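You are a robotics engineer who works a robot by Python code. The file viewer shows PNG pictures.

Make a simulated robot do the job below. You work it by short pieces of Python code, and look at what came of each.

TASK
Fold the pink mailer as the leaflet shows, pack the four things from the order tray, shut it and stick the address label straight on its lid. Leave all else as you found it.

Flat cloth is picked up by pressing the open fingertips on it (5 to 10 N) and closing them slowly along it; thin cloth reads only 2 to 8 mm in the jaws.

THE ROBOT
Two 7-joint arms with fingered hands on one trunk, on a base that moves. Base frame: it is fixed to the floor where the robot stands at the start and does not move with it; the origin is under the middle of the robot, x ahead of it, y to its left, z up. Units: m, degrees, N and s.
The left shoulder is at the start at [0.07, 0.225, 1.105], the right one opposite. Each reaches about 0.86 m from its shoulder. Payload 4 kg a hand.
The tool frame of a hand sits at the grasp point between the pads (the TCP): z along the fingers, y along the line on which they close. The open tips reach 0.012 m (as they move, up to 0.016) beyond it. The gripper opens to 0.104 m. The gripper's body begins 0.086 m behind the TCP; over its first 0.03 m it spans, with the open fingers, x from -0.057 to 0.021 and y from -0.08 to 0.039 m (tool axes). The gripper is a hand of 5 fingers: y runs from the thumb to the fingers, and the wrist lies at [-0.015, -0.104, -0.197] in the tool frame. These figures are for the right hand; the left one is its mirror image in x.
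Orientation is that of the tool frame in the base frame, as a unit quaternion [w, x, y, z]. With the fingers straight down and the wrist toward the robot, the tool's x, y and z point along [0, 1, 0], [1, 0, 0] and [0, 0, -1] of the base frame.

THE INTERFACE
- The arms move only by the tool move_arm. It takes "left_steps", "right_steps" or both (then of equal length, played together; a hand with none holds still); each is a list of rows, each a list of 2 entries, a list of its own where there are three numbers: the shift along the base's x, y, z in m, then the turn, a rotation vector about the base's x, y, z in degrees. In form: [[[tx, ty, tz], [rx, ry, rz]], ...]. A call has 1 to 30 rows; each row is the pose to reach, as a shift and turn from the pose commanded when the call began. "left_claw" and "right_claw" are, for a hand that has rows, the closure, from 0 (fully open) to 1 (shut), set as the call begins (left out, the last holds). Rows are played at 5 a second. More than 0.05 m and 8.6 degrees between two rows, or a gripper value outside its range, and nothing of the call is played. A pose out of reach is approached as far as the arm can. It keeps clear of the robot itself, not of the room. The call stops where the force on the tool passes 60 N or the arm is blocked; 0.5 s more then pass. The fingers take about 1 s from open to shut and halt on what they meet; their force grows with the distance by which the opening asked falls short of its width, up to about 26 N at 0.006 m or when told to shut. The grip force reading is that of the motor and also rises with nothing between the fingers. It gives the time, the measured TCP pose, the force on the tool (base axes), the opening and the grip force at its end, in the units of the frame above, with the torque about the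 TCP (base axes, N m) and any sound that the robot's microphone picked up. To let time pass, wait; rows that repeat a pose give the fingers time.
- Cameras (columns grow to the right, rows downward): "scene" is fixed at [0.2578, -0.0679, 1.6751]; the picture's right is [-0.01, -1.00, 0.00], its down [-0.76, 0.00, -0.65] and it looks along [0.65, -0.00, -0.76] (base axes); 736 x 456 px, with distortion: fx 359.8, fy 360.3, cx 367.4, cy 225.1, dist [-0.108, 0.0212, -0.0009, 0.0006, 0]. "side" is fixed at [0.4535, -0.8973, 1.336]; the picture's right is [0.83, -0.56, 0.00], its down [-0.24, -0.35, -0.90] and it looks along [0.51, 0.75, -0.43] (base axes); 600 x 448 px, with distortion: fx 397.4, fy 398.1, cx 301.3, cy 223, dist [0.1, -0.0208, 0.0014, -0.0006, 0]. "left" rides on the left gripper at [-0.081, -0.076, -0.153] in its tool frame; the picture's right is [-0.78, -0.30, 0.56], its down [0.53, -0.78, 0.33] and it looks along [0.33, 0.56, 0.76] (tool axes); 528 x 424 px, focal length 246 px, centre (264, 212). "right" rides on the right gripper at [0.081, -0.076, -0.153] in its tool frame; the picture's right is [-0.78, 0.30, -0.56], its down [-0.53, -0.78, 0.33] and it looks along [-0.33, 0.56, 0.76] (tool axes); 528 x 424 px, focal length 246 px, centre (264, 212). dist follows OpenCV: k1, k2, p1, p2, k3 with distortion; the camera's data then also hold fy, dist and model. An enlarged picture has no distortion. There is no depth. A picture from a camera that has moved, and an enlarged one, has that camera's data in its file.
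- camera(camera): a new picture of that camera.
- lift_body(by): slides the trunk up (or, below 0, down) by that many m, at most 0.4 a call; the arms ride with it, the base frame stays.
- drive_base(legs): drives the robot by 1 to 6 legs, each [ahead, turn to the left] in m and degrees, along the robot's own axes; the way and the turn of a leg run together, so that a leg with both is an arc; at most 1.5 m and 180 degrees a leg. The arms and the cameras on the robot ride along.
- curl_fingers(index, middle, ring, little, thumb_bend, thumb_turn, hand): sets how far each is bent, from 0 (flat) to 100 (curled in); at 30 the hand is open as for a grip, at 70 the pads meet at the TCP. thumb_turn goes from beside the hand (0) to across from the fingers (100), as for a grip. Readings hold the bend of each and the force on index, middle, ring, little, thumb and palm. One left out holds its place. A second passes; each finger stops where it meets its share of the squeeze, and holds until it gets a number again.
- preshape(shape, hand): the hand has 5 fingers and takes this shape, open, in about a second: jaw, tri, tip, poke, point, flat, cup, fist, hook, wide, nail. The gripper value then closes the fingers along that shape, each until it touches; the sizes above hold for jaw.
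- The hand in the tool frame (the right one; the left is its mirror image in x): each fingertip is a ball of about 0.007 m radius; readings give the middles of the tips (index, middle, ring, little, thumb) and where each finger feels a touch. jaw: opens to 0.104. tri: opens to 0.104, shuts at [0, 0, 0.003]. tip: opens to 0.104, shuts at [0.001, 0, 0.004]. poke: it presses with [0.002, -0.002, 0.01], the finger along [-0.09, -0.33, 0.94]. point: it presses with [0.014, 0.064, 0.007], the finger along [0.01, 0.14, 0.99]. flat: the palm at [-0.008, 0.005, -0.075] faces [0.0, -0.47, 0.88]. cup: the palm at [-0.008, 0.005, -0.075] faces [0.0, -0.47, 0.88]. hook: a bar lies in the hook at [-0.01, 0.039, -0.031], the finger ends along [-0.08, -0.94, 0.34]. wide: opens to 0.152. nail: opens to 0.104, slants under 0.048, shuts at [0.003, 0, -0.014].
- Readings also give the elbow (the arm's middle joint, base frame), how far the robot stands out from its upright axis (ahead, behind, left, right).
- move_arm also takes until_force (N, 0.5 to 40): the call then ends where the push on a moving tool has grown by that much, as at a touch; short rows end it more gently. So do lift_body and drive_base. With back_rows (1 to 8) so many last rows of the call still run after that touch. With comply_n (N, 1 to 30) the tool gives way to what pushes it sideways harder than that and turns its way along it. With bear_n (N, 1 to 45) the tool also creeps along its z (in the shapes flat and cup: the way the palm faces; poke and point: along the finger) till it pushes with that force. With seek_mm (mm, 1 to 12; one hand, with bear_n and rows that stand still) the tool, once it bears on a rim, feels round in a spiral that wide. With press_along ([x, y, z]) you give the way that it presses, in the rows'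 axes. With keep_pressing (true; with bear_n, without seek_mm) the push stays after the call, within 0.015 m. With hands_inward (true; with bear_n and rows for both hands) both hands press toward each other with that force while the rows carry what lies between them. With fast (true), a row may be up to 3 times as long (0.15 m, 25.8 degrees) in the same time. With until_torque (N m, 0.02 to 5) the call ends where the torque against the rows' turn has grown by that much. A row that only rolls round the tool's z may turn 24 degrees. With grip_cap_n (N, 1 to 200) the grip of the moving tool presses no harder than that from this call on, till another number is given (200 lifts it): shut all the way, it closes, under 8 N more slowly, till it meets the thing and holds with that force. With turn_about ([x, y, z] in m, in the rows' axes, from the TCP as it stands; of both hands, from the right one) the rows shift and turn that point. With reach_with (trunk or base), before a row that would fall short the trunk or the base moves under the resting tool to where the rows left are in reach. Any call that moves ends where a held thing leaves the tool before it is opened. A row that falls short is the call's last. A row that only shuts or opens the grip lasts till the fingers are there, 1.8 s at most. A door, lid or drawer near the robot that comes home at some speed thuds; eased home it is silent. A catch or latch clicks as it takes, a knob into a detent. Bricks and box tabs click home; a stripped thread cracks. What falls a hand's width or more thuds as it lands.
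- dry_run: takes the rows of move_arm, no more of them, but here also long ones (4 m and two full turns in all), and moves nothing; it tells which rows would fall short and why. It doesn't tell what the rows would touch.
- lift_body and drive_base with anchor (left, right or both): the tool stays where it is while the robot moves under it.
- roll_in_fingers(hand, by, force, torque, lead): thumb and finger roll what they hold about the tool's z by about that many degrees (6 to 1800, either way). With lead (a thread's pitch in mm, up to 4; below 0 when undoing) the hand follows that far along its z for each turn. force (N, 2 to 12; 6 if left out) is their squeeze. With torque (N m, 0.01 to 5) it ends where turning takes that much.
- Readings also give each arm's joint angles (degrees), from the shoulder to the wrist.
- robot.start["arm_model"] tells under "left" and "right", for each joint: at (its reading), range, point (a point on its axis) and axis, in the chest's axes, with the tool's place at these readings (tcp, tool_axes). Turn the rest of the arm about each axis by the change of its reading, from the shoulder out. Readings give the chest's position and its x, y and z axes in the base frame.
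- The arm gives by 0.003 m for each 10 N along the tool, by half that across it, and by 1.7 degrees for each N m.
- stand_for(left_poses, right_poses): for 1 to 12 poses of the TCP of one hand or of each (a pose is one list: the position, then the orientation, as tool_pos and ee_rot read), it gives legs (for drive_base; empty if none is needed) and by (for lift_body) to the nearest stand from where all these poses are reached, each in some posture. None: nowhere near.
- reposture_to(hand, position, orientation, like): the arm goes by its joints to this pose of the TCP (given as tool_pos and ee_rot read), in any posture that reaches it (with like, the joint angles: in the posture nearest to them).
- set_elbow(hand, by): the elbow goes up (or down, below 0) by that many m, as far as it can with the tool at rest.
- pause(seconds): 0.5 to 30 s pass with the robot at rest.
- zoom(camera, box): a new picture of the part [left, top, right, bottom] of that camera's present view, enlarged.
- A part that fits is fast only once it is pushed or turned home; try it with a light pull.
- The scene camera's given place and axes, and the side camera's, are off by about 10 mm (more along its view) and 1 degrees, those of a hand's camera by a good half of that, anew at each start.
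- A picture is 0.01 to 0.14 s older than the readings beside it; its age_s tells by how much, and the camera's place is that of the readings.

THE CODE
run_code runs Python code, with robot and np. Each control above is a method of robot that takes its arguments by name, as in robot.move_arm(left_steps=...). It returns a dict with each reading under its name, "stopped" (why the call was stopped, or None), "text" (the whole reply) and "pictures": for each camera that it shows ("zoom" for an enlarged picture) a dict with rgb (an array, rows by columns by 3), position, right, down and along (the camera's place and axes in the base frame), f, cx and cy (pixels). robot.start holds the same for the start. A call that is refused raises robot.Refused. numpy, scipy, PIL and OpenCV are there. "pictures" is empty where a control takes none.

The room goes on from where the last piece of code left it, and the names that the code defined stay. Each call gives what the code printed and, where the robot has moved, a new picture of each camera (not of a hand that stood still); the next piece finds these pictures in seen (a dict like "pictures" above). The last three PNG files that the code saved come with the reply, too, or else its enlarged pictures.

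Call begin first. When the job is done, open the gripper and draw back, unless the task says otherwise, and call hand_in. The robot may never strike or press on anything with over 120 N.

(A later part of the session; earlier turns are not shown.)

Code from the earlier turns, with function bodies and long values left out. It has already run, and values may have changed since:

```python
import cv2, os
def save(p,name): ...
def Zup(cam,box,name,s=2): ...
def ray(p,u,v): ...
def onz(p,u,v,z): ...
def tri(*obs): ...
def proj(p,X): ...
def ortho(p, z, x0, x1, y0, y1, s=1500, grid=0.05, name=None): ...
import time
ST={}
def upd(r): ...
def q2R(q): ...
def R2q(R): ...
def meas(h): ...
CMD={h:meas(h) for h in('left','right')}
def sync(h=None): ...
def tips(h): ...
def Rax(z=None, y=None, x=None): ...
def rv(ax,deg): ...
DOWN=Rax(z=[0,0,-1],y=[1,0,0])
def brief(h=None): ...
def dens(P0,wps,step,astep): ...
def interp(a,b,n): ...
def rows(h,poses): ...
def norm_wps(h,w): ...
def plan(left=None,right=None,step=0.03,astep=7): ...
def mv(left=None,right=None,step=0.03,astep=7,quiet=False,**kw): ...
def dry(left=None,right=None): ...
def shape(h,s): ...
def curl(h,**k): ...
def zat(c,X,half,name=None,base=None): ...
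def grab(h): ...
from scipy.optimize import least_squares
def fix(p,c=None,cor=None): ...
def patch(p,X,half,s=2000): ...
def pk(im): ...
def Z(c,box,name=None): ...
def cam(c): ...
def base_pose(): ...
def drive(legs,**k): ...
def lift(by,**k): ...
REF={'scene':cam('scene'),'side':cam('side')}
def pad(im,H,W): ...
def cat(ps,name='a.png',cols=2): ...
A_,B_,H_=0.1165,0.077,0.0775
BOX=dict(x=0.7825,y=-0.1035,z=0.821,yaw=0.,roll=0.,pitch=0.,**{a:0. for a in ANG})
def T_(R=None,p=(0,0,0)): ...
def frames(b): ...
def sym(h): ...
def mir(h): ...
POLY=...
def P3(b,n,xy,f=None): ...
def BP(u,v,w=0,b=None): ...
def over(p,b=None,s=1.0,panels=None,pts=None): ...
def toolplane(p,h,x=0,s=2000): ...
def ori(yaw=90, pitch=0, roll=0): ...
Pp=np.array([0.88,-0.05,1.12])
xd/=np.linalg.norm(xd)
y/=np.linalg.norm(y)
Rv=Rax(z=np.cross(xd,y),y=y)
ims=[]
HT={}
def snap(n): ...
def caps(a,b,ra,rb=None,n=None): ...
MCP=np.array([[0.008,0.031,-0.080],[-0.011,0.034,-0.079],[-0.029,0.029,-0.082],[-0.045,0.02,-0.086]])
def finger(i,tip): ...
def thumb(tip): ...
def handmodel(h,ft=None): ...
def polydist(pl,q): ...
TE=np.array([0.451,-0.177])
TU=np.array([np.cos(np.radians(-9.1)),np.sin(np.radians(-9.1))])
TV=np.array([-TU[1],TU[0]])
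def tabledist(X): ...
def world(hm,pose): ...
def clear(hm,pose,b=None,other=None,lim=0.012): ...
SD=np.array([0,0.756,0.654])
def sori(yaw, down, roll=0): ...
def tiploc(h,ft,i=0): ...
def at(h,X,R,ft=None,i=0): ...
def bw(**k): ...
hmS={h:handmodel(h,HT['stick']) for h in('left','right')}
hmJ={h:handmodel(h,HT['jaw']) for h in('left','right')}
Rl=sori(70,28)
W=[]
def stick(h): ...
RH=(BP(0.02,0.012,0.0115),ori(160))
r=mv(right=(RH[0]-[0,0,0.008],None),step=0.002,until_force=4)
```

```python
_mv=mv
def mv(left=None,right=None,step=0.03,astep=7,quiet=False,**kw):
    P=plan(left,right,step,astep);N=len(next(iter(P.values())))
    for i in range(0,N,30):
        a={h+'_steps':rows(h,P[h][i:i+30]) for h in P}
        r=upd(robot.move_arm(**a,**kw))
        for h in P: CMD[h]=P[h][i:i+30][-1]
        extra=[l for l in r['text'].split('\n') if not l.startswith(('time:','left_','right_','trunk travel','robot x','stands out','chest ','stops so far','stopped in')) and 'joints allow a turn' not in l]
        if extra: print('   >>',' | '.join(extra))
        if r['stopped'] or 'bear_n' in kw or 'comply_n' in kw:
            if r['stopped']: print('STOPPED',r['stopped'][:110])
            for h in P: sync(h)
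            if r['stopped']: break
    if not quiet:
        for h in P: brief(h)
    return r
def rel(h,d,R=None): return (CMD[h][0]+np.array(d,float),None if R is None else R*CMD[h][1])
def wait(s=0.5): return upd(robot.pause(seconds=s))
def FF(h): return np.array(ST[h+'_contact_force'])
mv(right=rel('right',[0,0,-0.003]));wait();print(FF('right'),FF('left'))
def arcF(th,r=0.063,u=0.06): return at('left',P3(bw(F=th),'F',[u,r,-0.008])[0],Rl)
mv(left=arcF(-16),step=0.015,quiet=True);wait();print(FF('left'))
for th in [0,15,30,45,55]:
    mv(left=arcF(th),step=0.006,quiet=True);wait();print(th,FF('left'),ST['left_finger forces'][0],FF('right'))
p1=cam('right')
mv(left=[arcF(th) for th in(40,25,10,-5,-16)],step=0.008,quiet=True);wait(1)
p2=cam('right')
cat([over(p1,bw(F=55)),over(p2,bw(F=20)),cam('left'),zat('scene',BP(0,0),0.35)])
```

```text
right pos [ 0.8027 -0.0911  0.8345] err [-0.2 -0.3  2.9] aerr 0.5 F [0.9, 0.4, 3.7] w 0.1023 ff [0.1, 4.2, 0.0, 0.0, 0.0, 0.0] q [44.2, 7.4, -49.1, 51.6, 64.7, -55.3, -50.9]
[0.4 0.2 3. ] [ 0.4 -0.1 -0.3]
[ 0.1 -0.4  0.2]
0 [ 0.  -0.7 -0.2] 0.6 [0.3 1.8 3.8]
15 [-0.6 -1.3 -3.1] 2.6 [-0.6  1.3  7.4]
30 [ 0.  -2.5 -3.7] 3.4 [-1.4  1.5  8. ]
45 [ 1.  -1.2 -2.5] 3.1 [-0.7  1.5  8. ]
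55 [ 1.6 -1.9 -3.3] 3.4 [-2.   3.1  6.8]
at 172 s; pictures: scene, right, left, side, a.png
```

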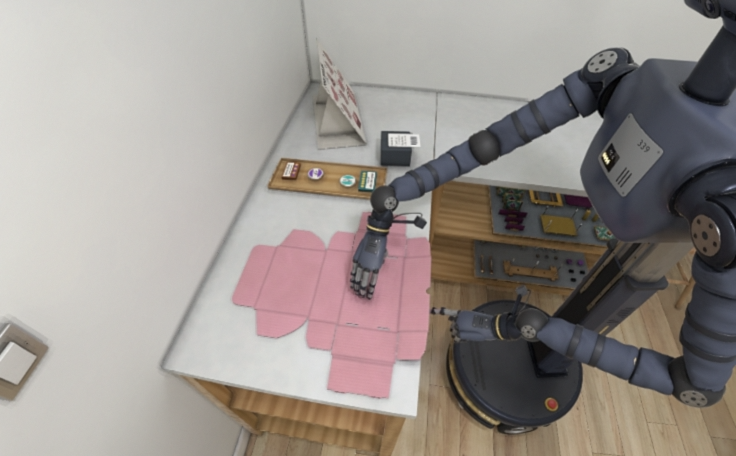

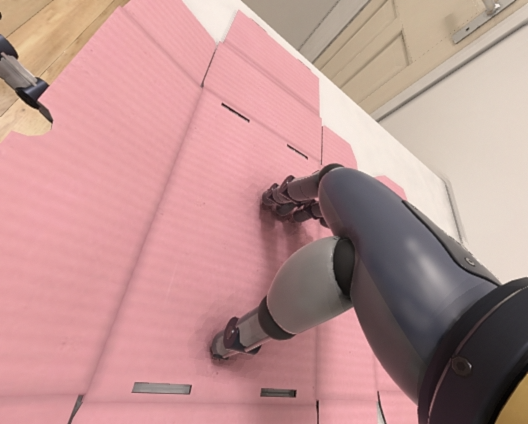

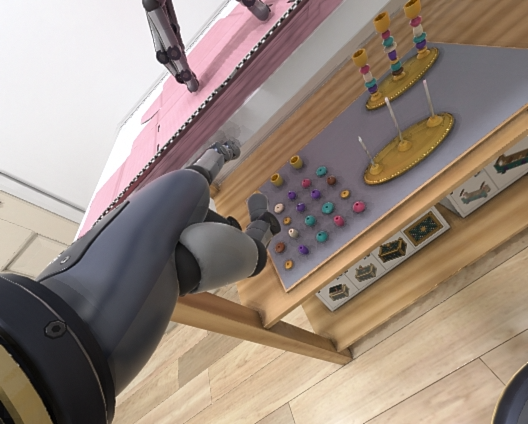

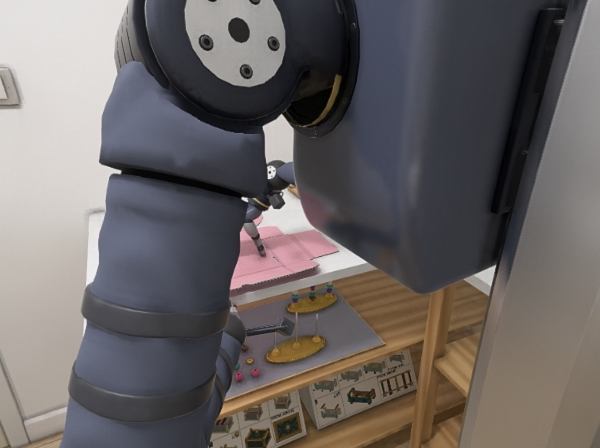

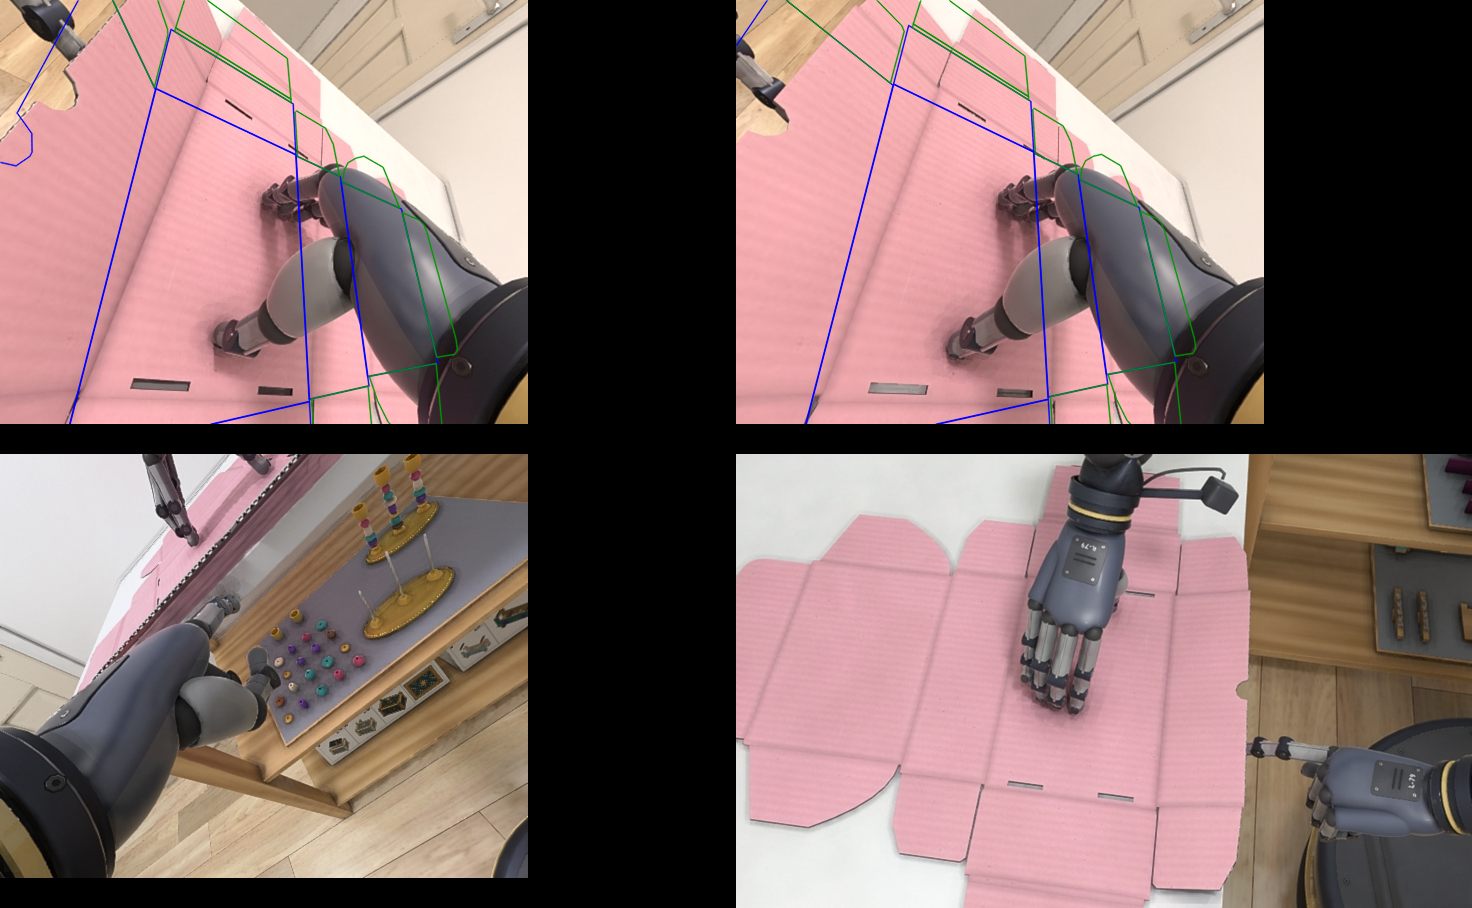

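```python
from scipy.optimize import minimize
def wmap(p):
    f=cv2.GaussianBlur(p['rgb'],(0,0),0.7).astype(np.float32);R,G,B=f[...,0],f[...,1],f[...,2];S=R+G+B+1
    pink=((R-G)/S>0.055)&((B-G)/S>-0.018)&(R>70)
    bg=(~pink)&((S>430)|((G-B)/S>0.045))
    return pink.astype(np.float32)-bg.astype(np.float32)
def clipnear(X,p,zn=0.02):
    d=(X-p['position'])@p['along']-zn
    if d.min()>0: return X
    o=[]
    for i in range(len(X)):
        j=(i+1)%len(X)
        if d[i]>0:o.append(X[i])
        if d[i]*d[j]<0:o.append(X[i]+(X[j]-X[i])*d[i]/(d[i]-d[j]))
    return np.array(o)
def rmask(p,b,f):
    m=np.zeros(p['rgb'].shape[:2],np.uint8)
    for n,pl in POLY.items():
        X=clipnear(P3(b,n,pl,f),p)
        if len(X)>2: cv2.fillPoly(m,[np.round(np.clip(proj(p,X),-2e4,2e4)*16).astype(np.int32)],1,cv2.LINE_8,4)
    return m
def fit_sil(pics,free,b=None,scale=1.0,apply=True):
    b=dict(b or BOX);Wm=[cv2.GaussianBlur(wmap(p),(0,0),1.0) for p in pics]
    def sc(b):
        f=frames(b);return sum(float(cv2.mean(w,rmask(p,b,f))[0]*0+ (w*rmask(p,b,f)).sum()) if False else float((w*rmask(p,b,f)).sum()) for p,w in zip(pics,Wm))
    un={k:(0.008 if k in'xyz' else 2.5 if k in('yaw','roll','pitch') else 8.)*scale for k in free};best=sc(b)
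    for lev in range(6):
        for rep in range(6):
            imp=False
            for k in free:
                for g in(1,-1):
                    while True:
                        c=dict(b);c[k]+=g*un[k]/2**lev;s=sc(c)
                        if s>best+1: b,best,imp=c,s,True
                        else: break
            if not imp:break
    print('fit',{k:round(b[k],4 if k in'xyz' else 1) for k in free})
    if apply: BOX.update(b)
    return b
def fit_pts(obs,free,b=None,apply=True):
    b=dict(b or BOX)
    def res(v):
        c=dict(b,**dict(zip(free,v)));f=frames(c);e=[]
        for p,n,xy,uv in obs:
            X=P3(c,n,xy,f)[0];e+=list((proj(p,X)[0]-np.array(uv))*np.linalg.norm(X-p['position'])/p['f']*1000)
        return np.array(e+[0.002*(x-b[k]) for k,x in zip(free,v)])
    s=least_squares(res,[b[k] for k in free],x_scale=[0.001 if k in'xyz' else 1 for k in free]);b.update(zip(free,map(float,s.x)))
    print('fit',{k:round(b[k],4 if k in'xyz' else 1) for k in free},'res mm',np.round(s.fun[:2*len(obs)],1))
    if apply: BOX.update(b)
    return b
def VS(c=None,half=0.36): return zat('scene',BP(0,0.03,0.05) if c is None else c,half,base=REF['scene'])
def VD(c=None,half=0.34): return zat('side',BP(0,0.0,0.05) if c is None else c,half,base=REF['side'])
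ps=[VS(half=0.42),VD(),cam('right'),cam('left')]
t=time.time();fit_sil([ps[0]],['x','y','yaw'],bw(F=20,y=-0.085,yaw=-7));fit_sil(ps,['x','y','yaw','F']);print(time.time()-t)
b1=fit_sil([p1],['F'],bw(F=45),apply=False)
cat([over(p) for p in ps]+[over(p1,b1)])
```

```text
fit {'x': 0.7757, 'y': -0.0863, 'yaw': -8.2}
fit {'x': 0.7757, 'y': -0.0868, 'yaw': -8.2, 'F': 4.5}
0.795032262802124
fit {'F': 32.8}
at 175 s; pictures: a.png
```

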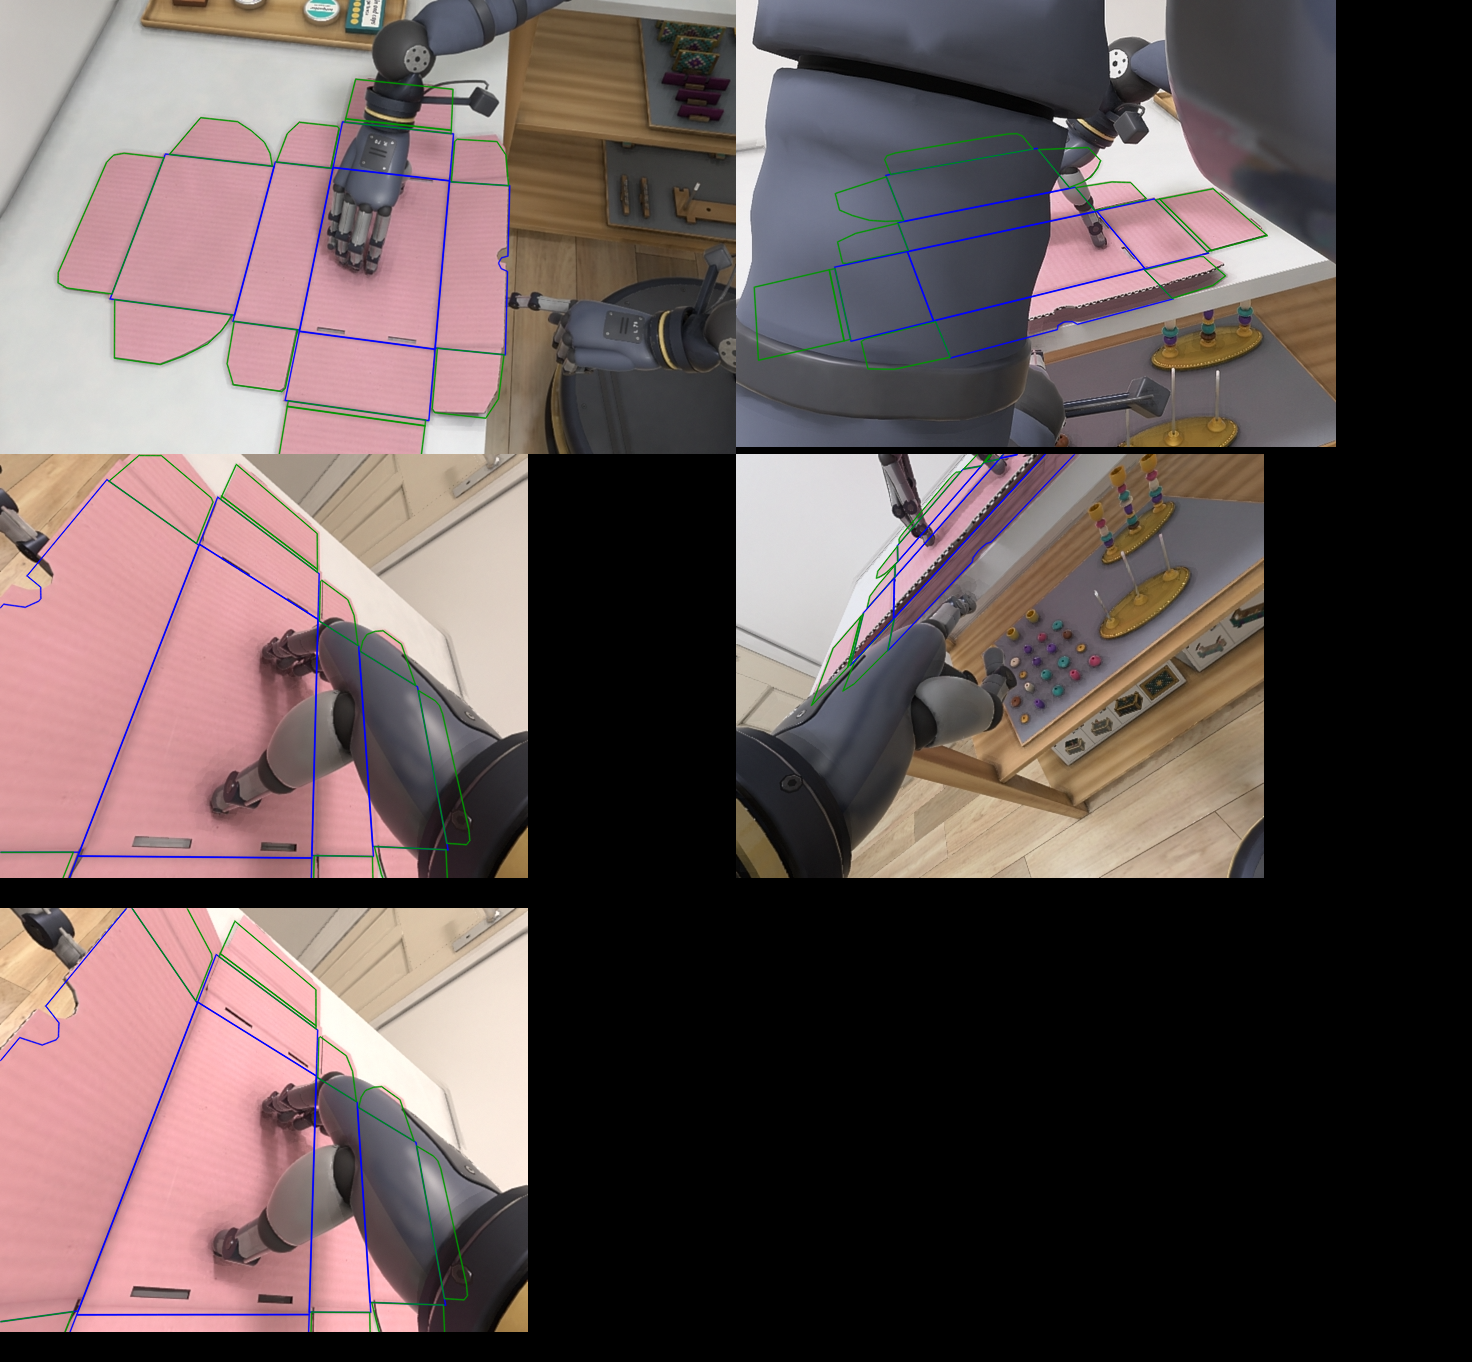

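```python
NOT=(0,H_-0.0105)
fit_pts([(ps[2],'F',NOT,(52,122)),(ps[1],'F',NOT,(331,308)),(ps[0],'F',NOT,(500,260))],['F'])
fit_pts([(p1,'F',NOT,(76,100)),(p1,'base',(0.112,-0.04),(161,385)),(p1,'base',(0.112,0.04),(275,391)),(p1,'base',(-0.112,-0.04),(238,109))],['F','x','y','yaw','roll'],apply=False)
wait(20)
p3=cam('right');fit_pts([(ps[2],'F',NOT,(52,122))],['F'],apply=False)
cat([over(ps[2]),over(p3),over(ps[1]),over(ps[3])])
```

```text
fit {'F': 18.7} res mm [-5.9  6.9 -5.4 -1.8 -3.3 -5.9]
fit {'F': 31.3, 'x': 0.77, 'y': -0.085, 'yaw': -8.6, 'roll': -7.6} res mm [ 0.8  3.6  1.9 -0.1 -7.  -3.6 -1.4  3.1]
fit {'F': 28.8} res mm [0.8 1.4]
at 198 s; pictures: scene, side, a.png
```

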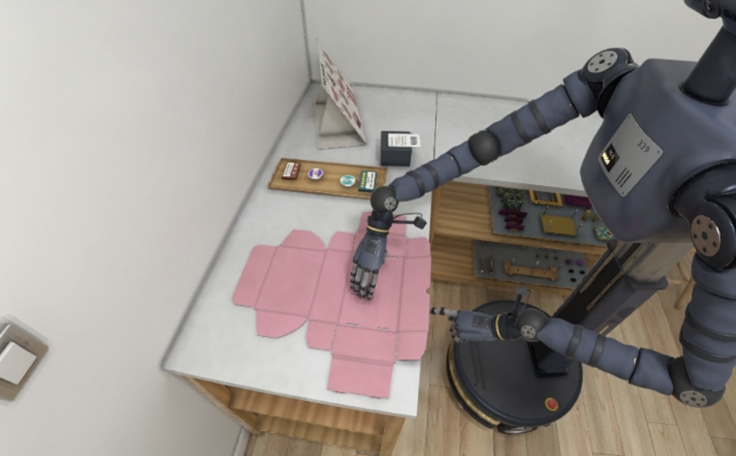

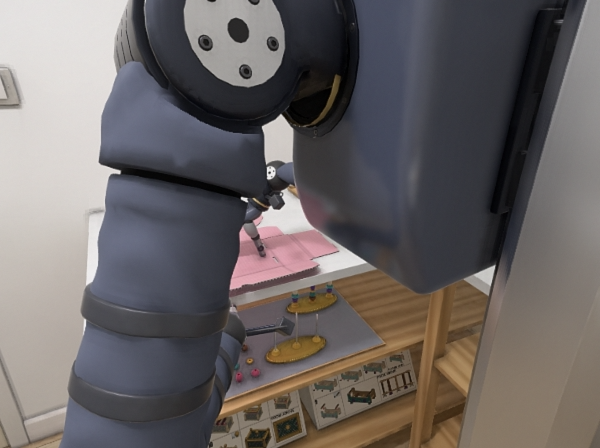

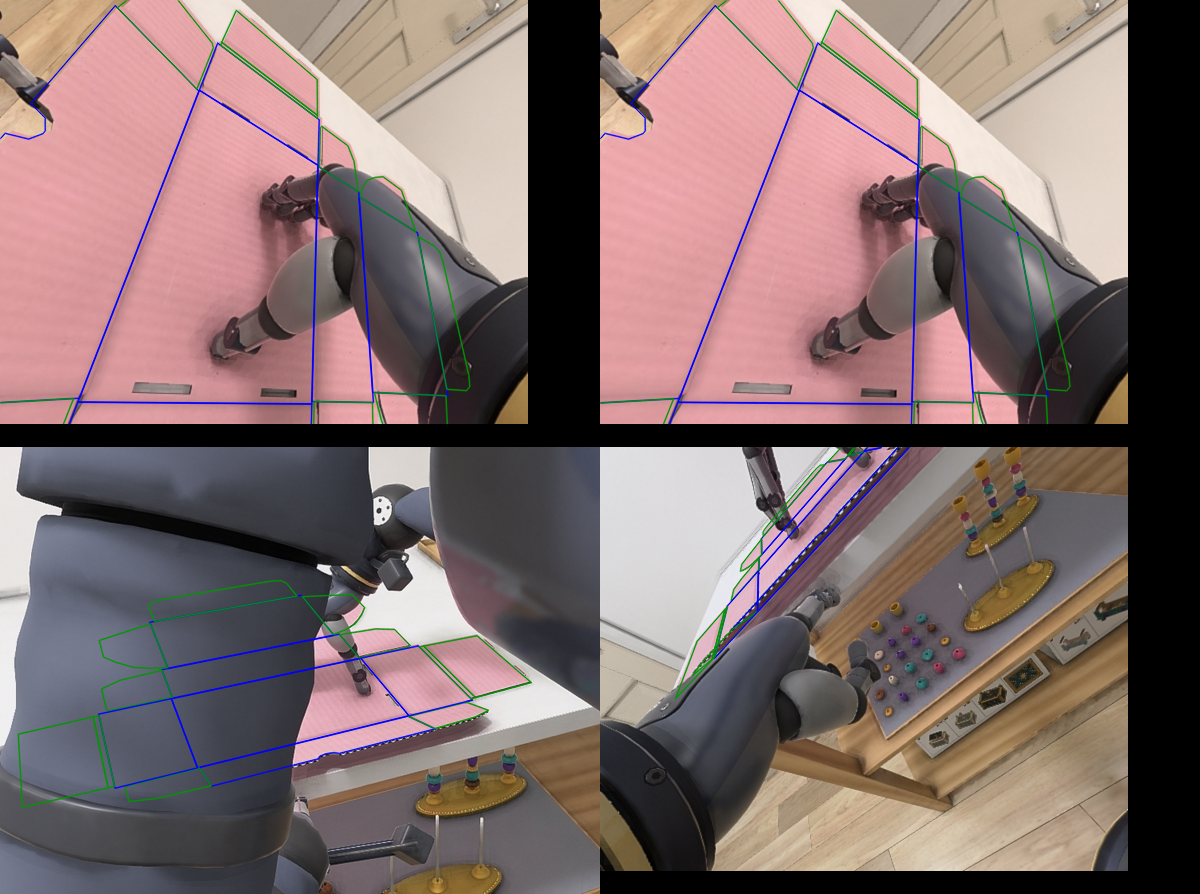

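```python
BOX['F']=16.
def hold(h,n=16,along=(0,0,-1)):
    r=mv(**{h:[(None,None)]*10},bear_n=n,keep_pressing=True,press_along=list(along));return r
hold('right',16);print(tips('right'),ST['right_bend'])
Rl=sori(70,28)
def arcF(th,r=0.063,u=0.0): return at('left',P3(bw(F=th),'F',[u+0.035,r,-0.008])[0],Rl)
hmr=handmodel('right');hml=handmodel('left')
print(clear(hmr,meas('right'),bw(F=116)))
for th in[-2,0,10,30,60,90,115]: print(th,clear(hml,arcF(th,0.066),bw(F=max(th,16)),(hmr,meas('right'))))
```

```text
right pos [ 0.8033 -0.0897  0.8326] err [0. 0. 0.] aerr 0.0 F [3.9, -4.8, 16.9] w 0.0938 ff [0.0, 14.9, 0.1, 0.0, 2.8, 0.0] q [43.8, 7.3, -48.4, 50.8, 65.7, -54.3, -52.8]
[[ 0.7464 -0.0753  0.8321]
 [ 0.7513 -0.0594  0.8309]
 [ 0.7565 -0.0424  0.8345]
 [ 0.7648 -0.0302  0.8539]
 [ 0.8585 -0.1096  0.8296]] [31.0, 30.0, 30.0, 30.0, 37.0, 97.0]
{'base': 'thumb 1', 'table': 'thumb 3'}
-2 {'F': 'index 7', 'table': 'index -4'}
0 {'F': 'index 6', 'table': 'index -4'}
10 {'F': 'index -3', 'table': 'index -1'}
30 {'F': 'index -5'}
60 {'F': 'index -0'}
90 {'F': 'index 0'}
115 {'F': 'index -0'}
at 203 s; pictures: scene, side
```

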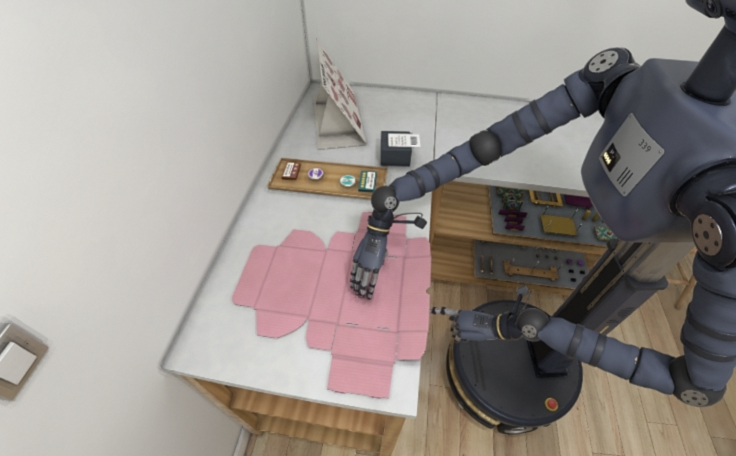

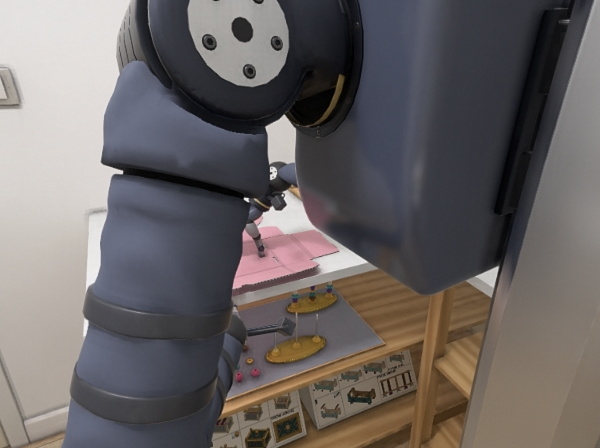

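```python
def arcF(th,r=0.065,u=0.035,dn=None):
    dn=np.interp(th,[15,70],[6,28]) if dn is None else dn
    return at('left',P3(bw(F=th),'F',[u,r,-0.008])[0],sori(72,dn))
X0=P3(bw(F=14),'F',[0.035,0.068,-0.008])[0];print(X0)
R0=sori(72,6)
W=[at('left',X0+[-0.005,-0.04,-0.02],R0),at('left',X0+[0,-0.025,0.0],R0),at('left',X0,R0)]
for w in W+[arcF(t) for t in(25,40,60,90)]: print(clear(hml,w,None,(hmr,meas('right'))))
print(dry(left=W+[arcF(t) for t in(25,40,60,90,115)]))
mv(left=W[:2],step=0.015);mv(left=W[2],step=0.005);print(tips('left')[0])
for th in [30,45,60,75,90]:
    mv(left=arcF(th),step=0.005,quiet=True);wait();print(th,FF('left'),ST['left_finger forces'][0],FF('right'),P3(bw(F=th),'F',[0.035,0.065,-0.008])[0]-tips('left')[0])
cat([over(p,bw(F=90)) for p in[cam('right'),cam('left'),VS(),VD()]])
```

```text
[ 0.7205 -0.2252  0.8297]
{}
{}
{'F': 'index 0', 'table': 'index 4'}
{'F': 'index -6'}
{'F': 'index 11'}
{}
{}
every row is in reach
left fingertips at the last pose, as now bent (base frame): [[0.732, -0.138, 0.883], [0.679, -0.234, 0.893], [0.662, -0.233, 0.897], [0.651, -0.23, 0.901], [0.718, -0.2, 0.869]]
left pos [ 0.6865 -0.3076  0.7545] err [-2.8  0.5 -0. ] aerr 0.1 F [0.6, -0.2, -0.7] w 0.0504 ff [0.0, 0.1, 0.1, 0.0, 0.0, 0.1] q [-27.8, 2.3, -10.0, 90.7, -35.6, 10.1, 30.3]
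left pos [ 0.6875 -0.2838  0.7547] err [-1.8 -0.7  0.2] aerr 0.1 F [-0.5, -0.4, -0.5] w 0.0504 ff [0.1, 0.0, 0.1, 0.0, 0.1, 0.0] q [-24.0, 3.2, -11.1, 88.8, -34.9, 8.3, 31.3]
[ 0.7188 -0.2258  0.8298]
30 [ 1.2 -0.4 -0.8] 1.7 [ 3.  -1.2 13.8] [ 0.0003 -0.0003  0.0032]
45 [ 1.7 -2.6 -3.1] 4.3 [ 0.1 -0.5 14.3] [ 0.0007 -0.0008 -0.0018]
60 [ 1.2 -3.  -3.3] 4.4 [ 0.1  1.  16.8] [-0.0033  0.0029  0.0054]
75 [ 0.1 -4.  -0.5] 3.0 [-0.7  1.1 17.4] [ 0.0011 -0.0004  0.0005]
90 [-0.6 -2.8  0.5] 2.4 [-0.4  2.6 16.3] [-0.0038  0.0033 -0.0007]
at 224 s; pictures: scene, left, side, a.png
```

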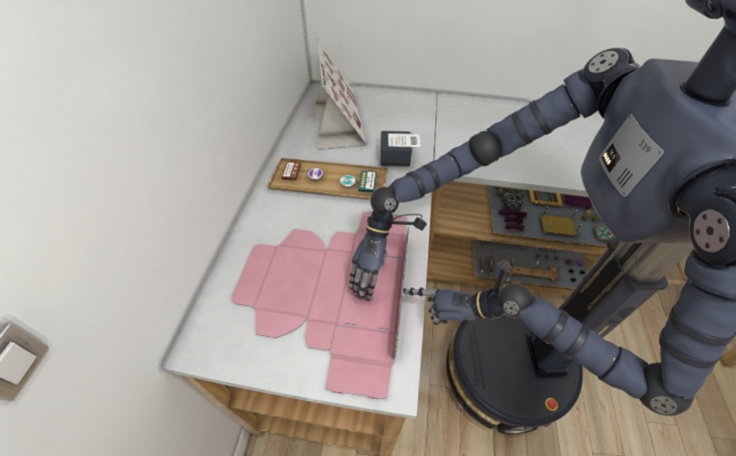

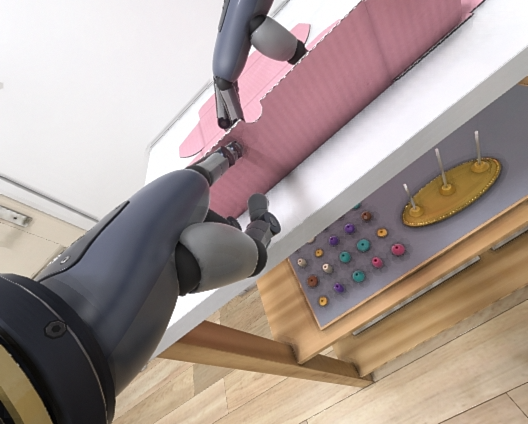

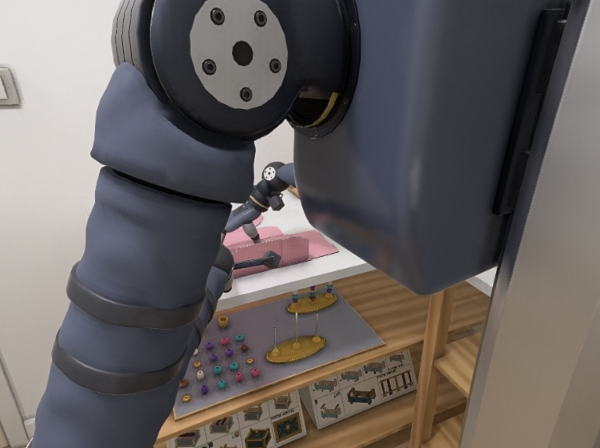

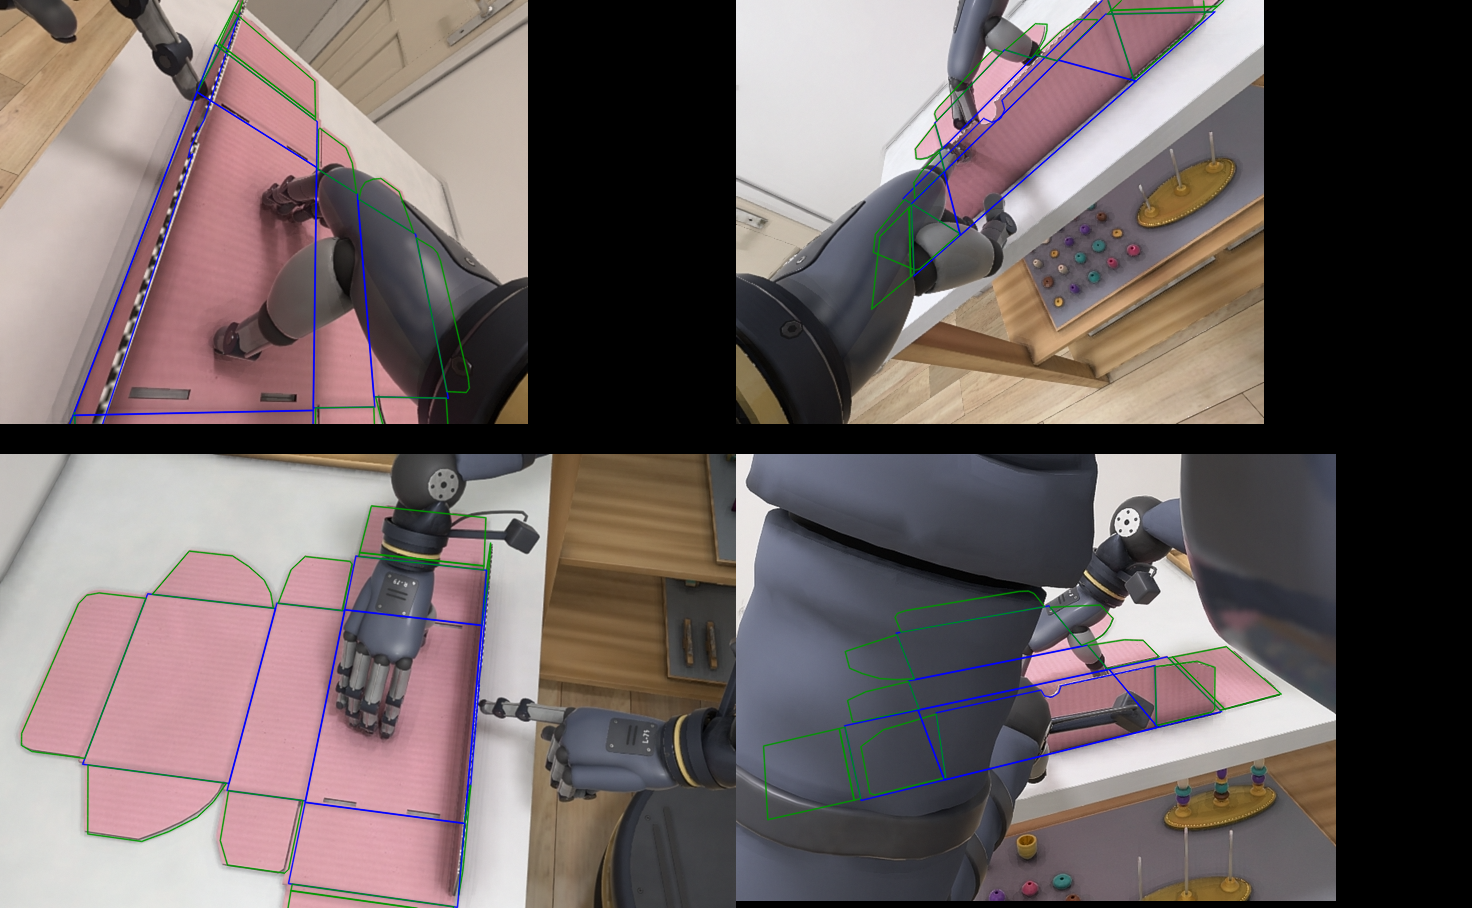

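```python
mv(left=[arcF(100,0.06),arcF(110,0.06)],step=0.004,quiet=True);wait();print(FF('left'),FF('right'));pa=[cam('right'),VS(half=0.25)]
mv(left=[arcF(90,0.06),arcF(72,0.06)],step=0.005,quiet=True);wait(1);print(FF('left'));pb=[cam('right'),VS(half=0.25)]
cat([over(p,bw(F=110),panels=['F','base','eFL','eFR']) for p in pa]+[over(p,bw(F=88),panels=['F','base','eFL','eFR']) for p in pb])
```

```text
[-0.9 -2.1  0.2] [ 1.3  0.8 17. ]
[-0.8  0.6  0.5]
at 236 s; pictures: scene, left, side, a.png
```

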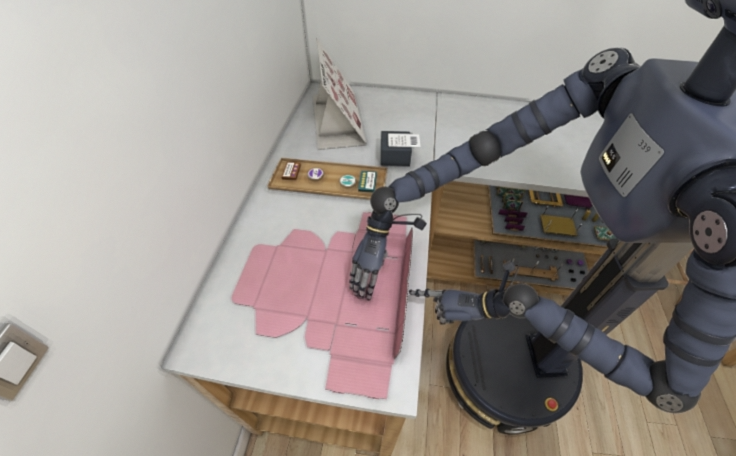

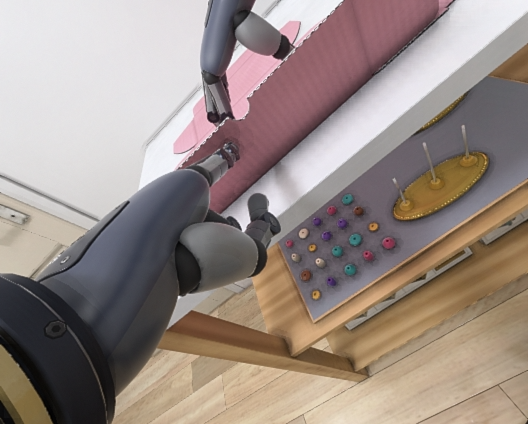

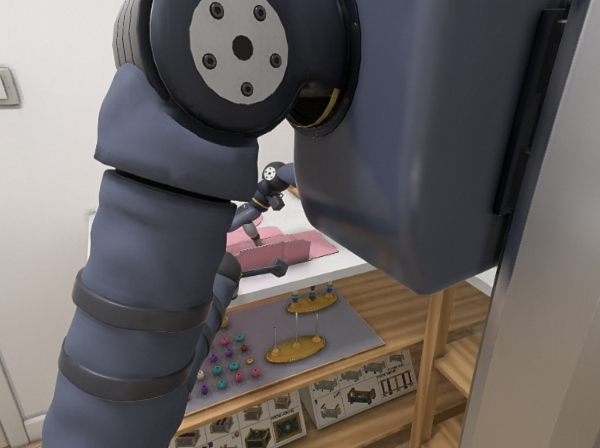

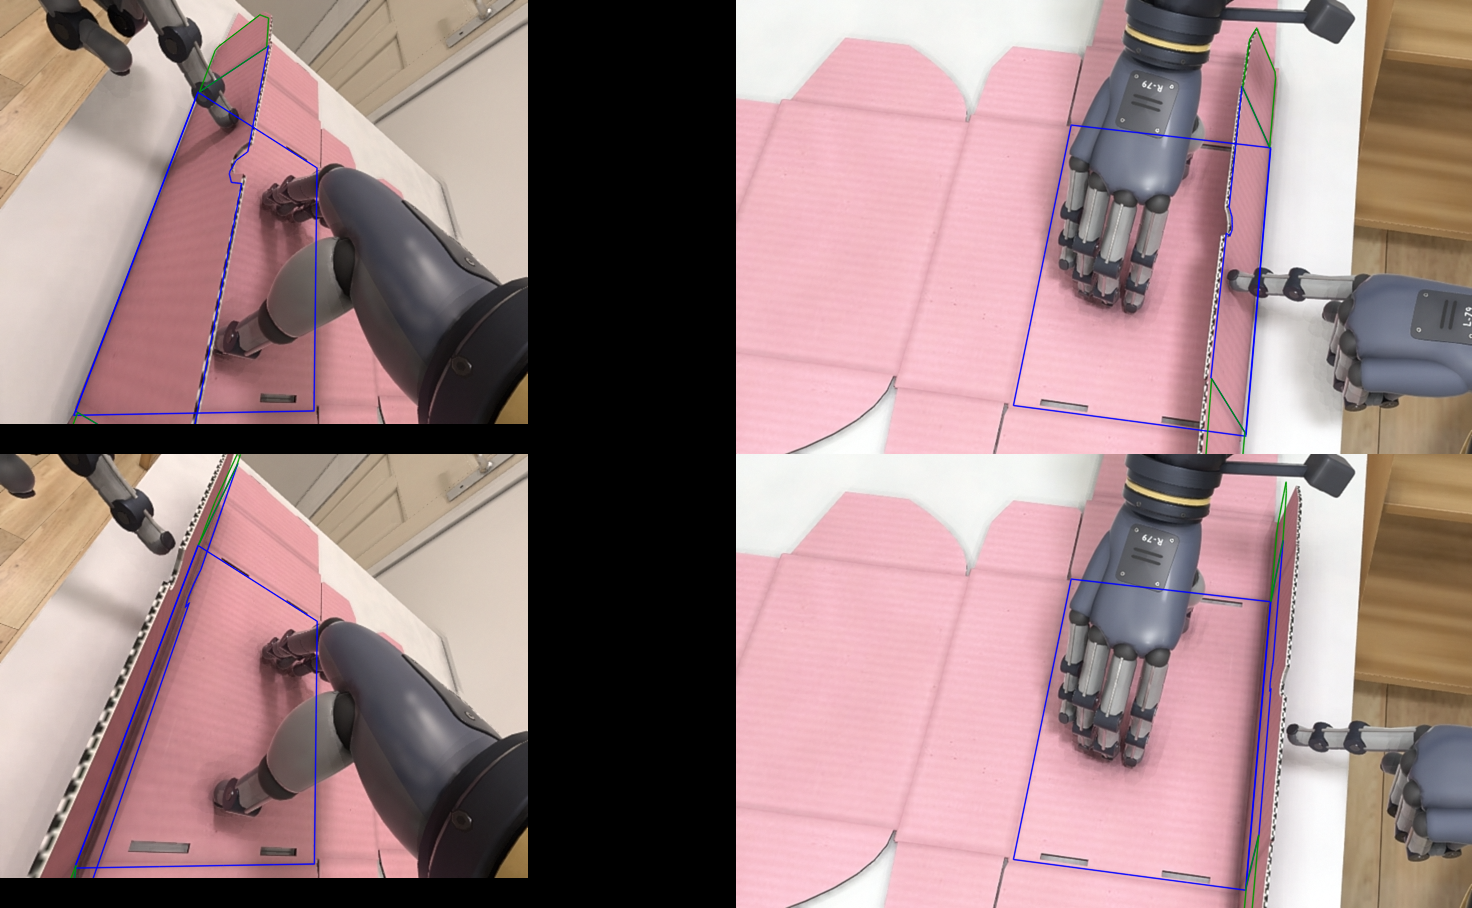

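```python
fit_pts([(pa[0],'F',(-0.0105,H_),(244,177))],['F'],bw(F=110),apply=False)
fit_pts([(pb[0],'F',(-0.0105,H_),(167,582-454)),(pb[1],'F',(0.0105,H_),(1282-736,695-454))],['F'],bw(F=82))
mv(left=[arcF(90,0.06),arcF(105,0.06),arcF(120,0.06)],step=0.005,quiet=True);wait();print(FF('left'),FF('right'));pa=[cam('right'),VS(half=0.25)]
mv(left=[arcF(100,0.06),arcF(76,0.06)],step=0.005,quiet=True);wait(1);print(FF('left'));pb=[cam('right'),VS(half=0.25)]
cat([over(p,bw(F=120),panels=['F','base','eFL','eFR']) for p in pa]+[over(p,bw(F=90),panels=['F','base','eFL','eFR']) for p in pb])
```

```text
fit {'F': 109.2} res mm [-2.1  2.4]
fit {'F': 80.8} res mm [-0.7  4.7  2.  -2.8]
[-0.1 -1.6  1.1] [ 0.   2.3 16.5]
[ 0.8 -0.1  0.1]
at 248 s; pictures: scene, left, side, a.png
```

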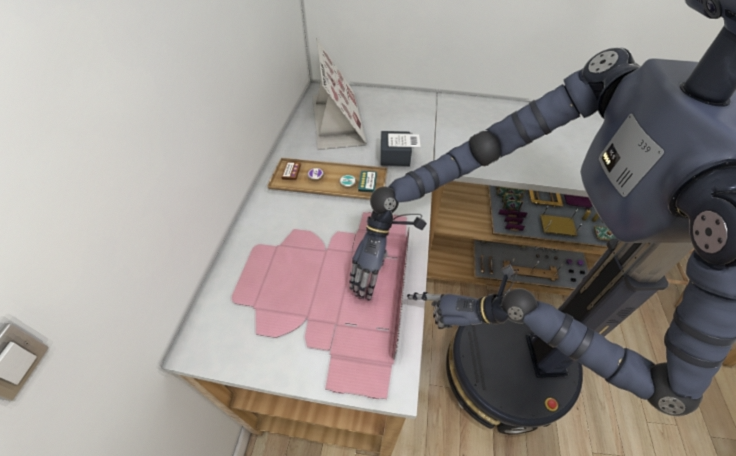

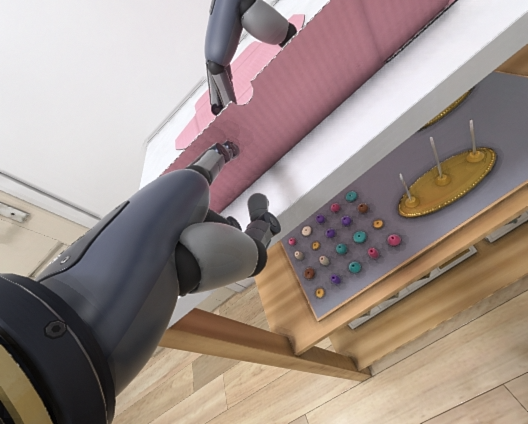

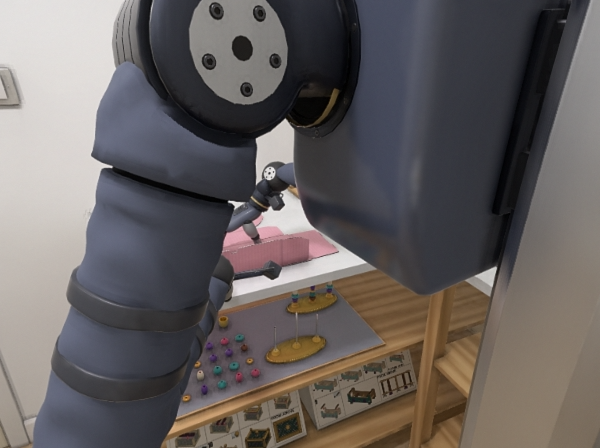

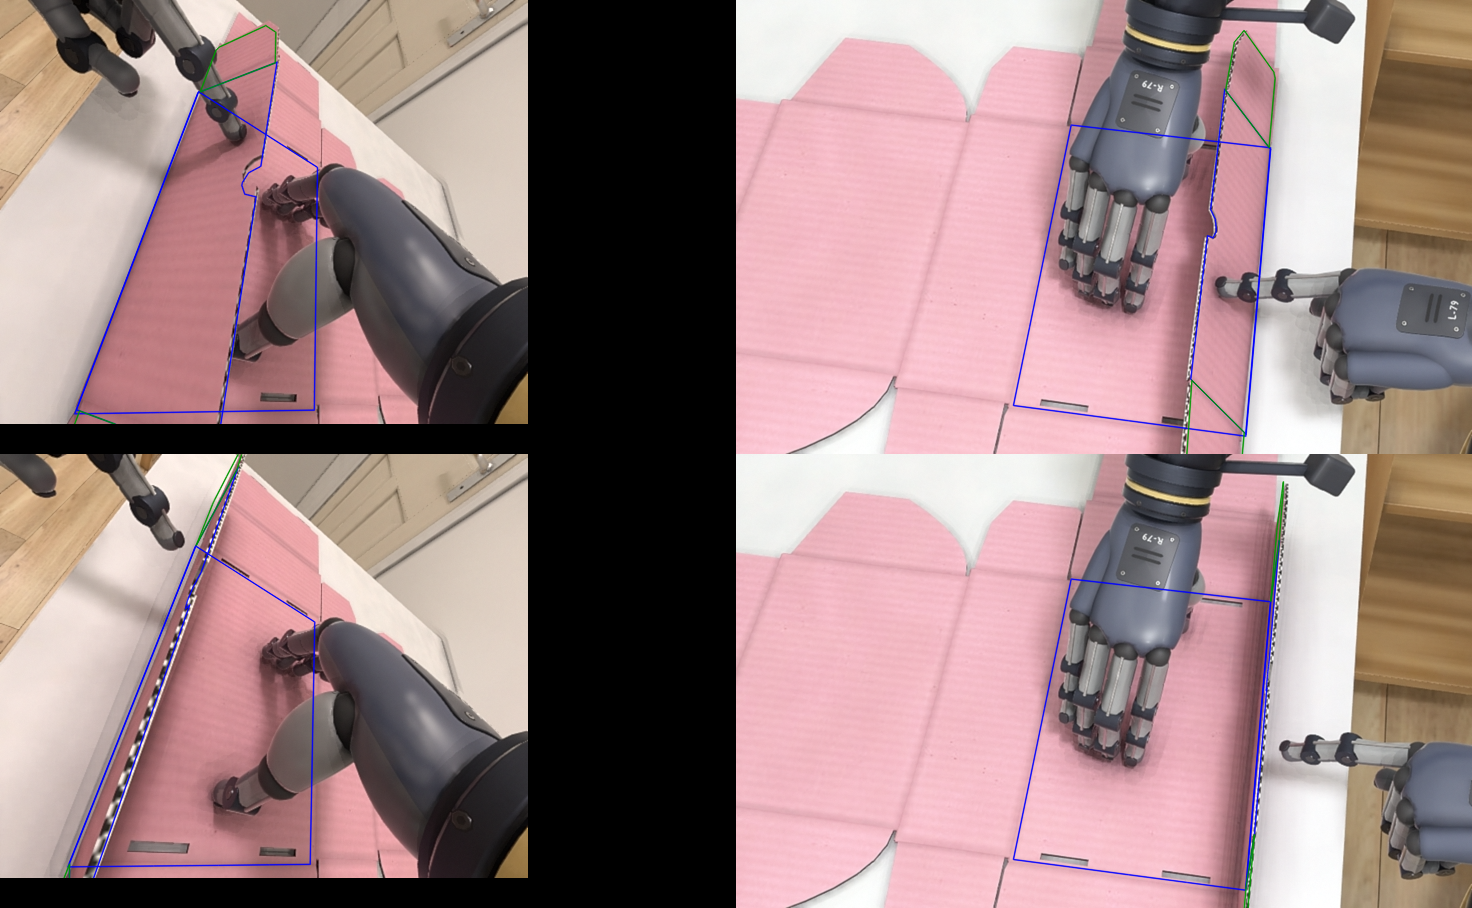

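```python
BOX['F']=89.
mv(left=[rel('left',[-0.02,-0.05,0.02]),([0.55,-0.25,1.0],ori(70,10))],right=[rel('right',[0,0,0.02]),rel('right',[0.0,-0.01,0.14])],step=0.02)
mv(right=([0.86,-0.17,1.02],ori(130)),quiet=True)
drive([[0.09,0]]);lift(-0.06)
ps=[VS(half=0.42),cam('left'),cam('right'),VD()]
fit_sil(ps[:3],['x','y','yaw'])
def tf(tu,tv,yr): 
    p=TE+tu*TU+tv*TV;return dict(x=float(p[0]),y=float(p[1]),yaw=yr-9.1)
bT=bw(**tf(0.255,0.15,58));print(bT)
cat([over(p) for p in ps[:3]]+[over(ps[0],bT)])
```

```text
left pos [ 0.5485 -0.2512  1.0007] err [-1.5 -1.2  0.7] aerr 0.2 F [-0.2, -0.6, 0.2] w 0.0507 ff [0.1, 0.0, 0.0, 0.1, 0.1, 0.1] q [-4.7, 59.9, -14.1, 133.8, 33.6, -55.9, 30.4]
right pos [ 0.803  -0.1018  0.9611] err [ -0.3  -2.1 -11.5] aerr 1.8 F [-0.5, -0.5, 0.0] w 0.0969 ff [0.0, 0.0, 0.0, 0.0, 0.0, 0.0] q [48.5, 14.1, -47.5, 74.2, 62.1, -69.9, -33.1]
base [0.7968, -0.6007, 89.1] None [0.599, 0.27, 0.589, 0.434]
chest [0.7919, -0.5991, 1.2579] None
fit {'x': 0.7742, 'y': -0.0843, 'yaw': -8.7}
{'x': 0.7265142308096549, 'y': -0.06921823613725658, 'z': 0.821, 'yaw': 48.9, 'roll': 0.0, 'pitch': 0.0, 'F': 89.0, 'B': 0.0, 'Lid': 0.0, 'Tuck': 0.0, 'DL': 0.0, 'DR': 0.0, 'eFL': 0.0, 'eFR': 0.0, 'eBL': 0.0, 'eBR': 0.0, 'SL': 0.0, 'SR': 0.0, 'rL': 0.0, 'rR': 0.0, 'IL': 0.0, 'IR': 0.0}
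at 261 s; pictures: scene, right, left, side, a.png
```

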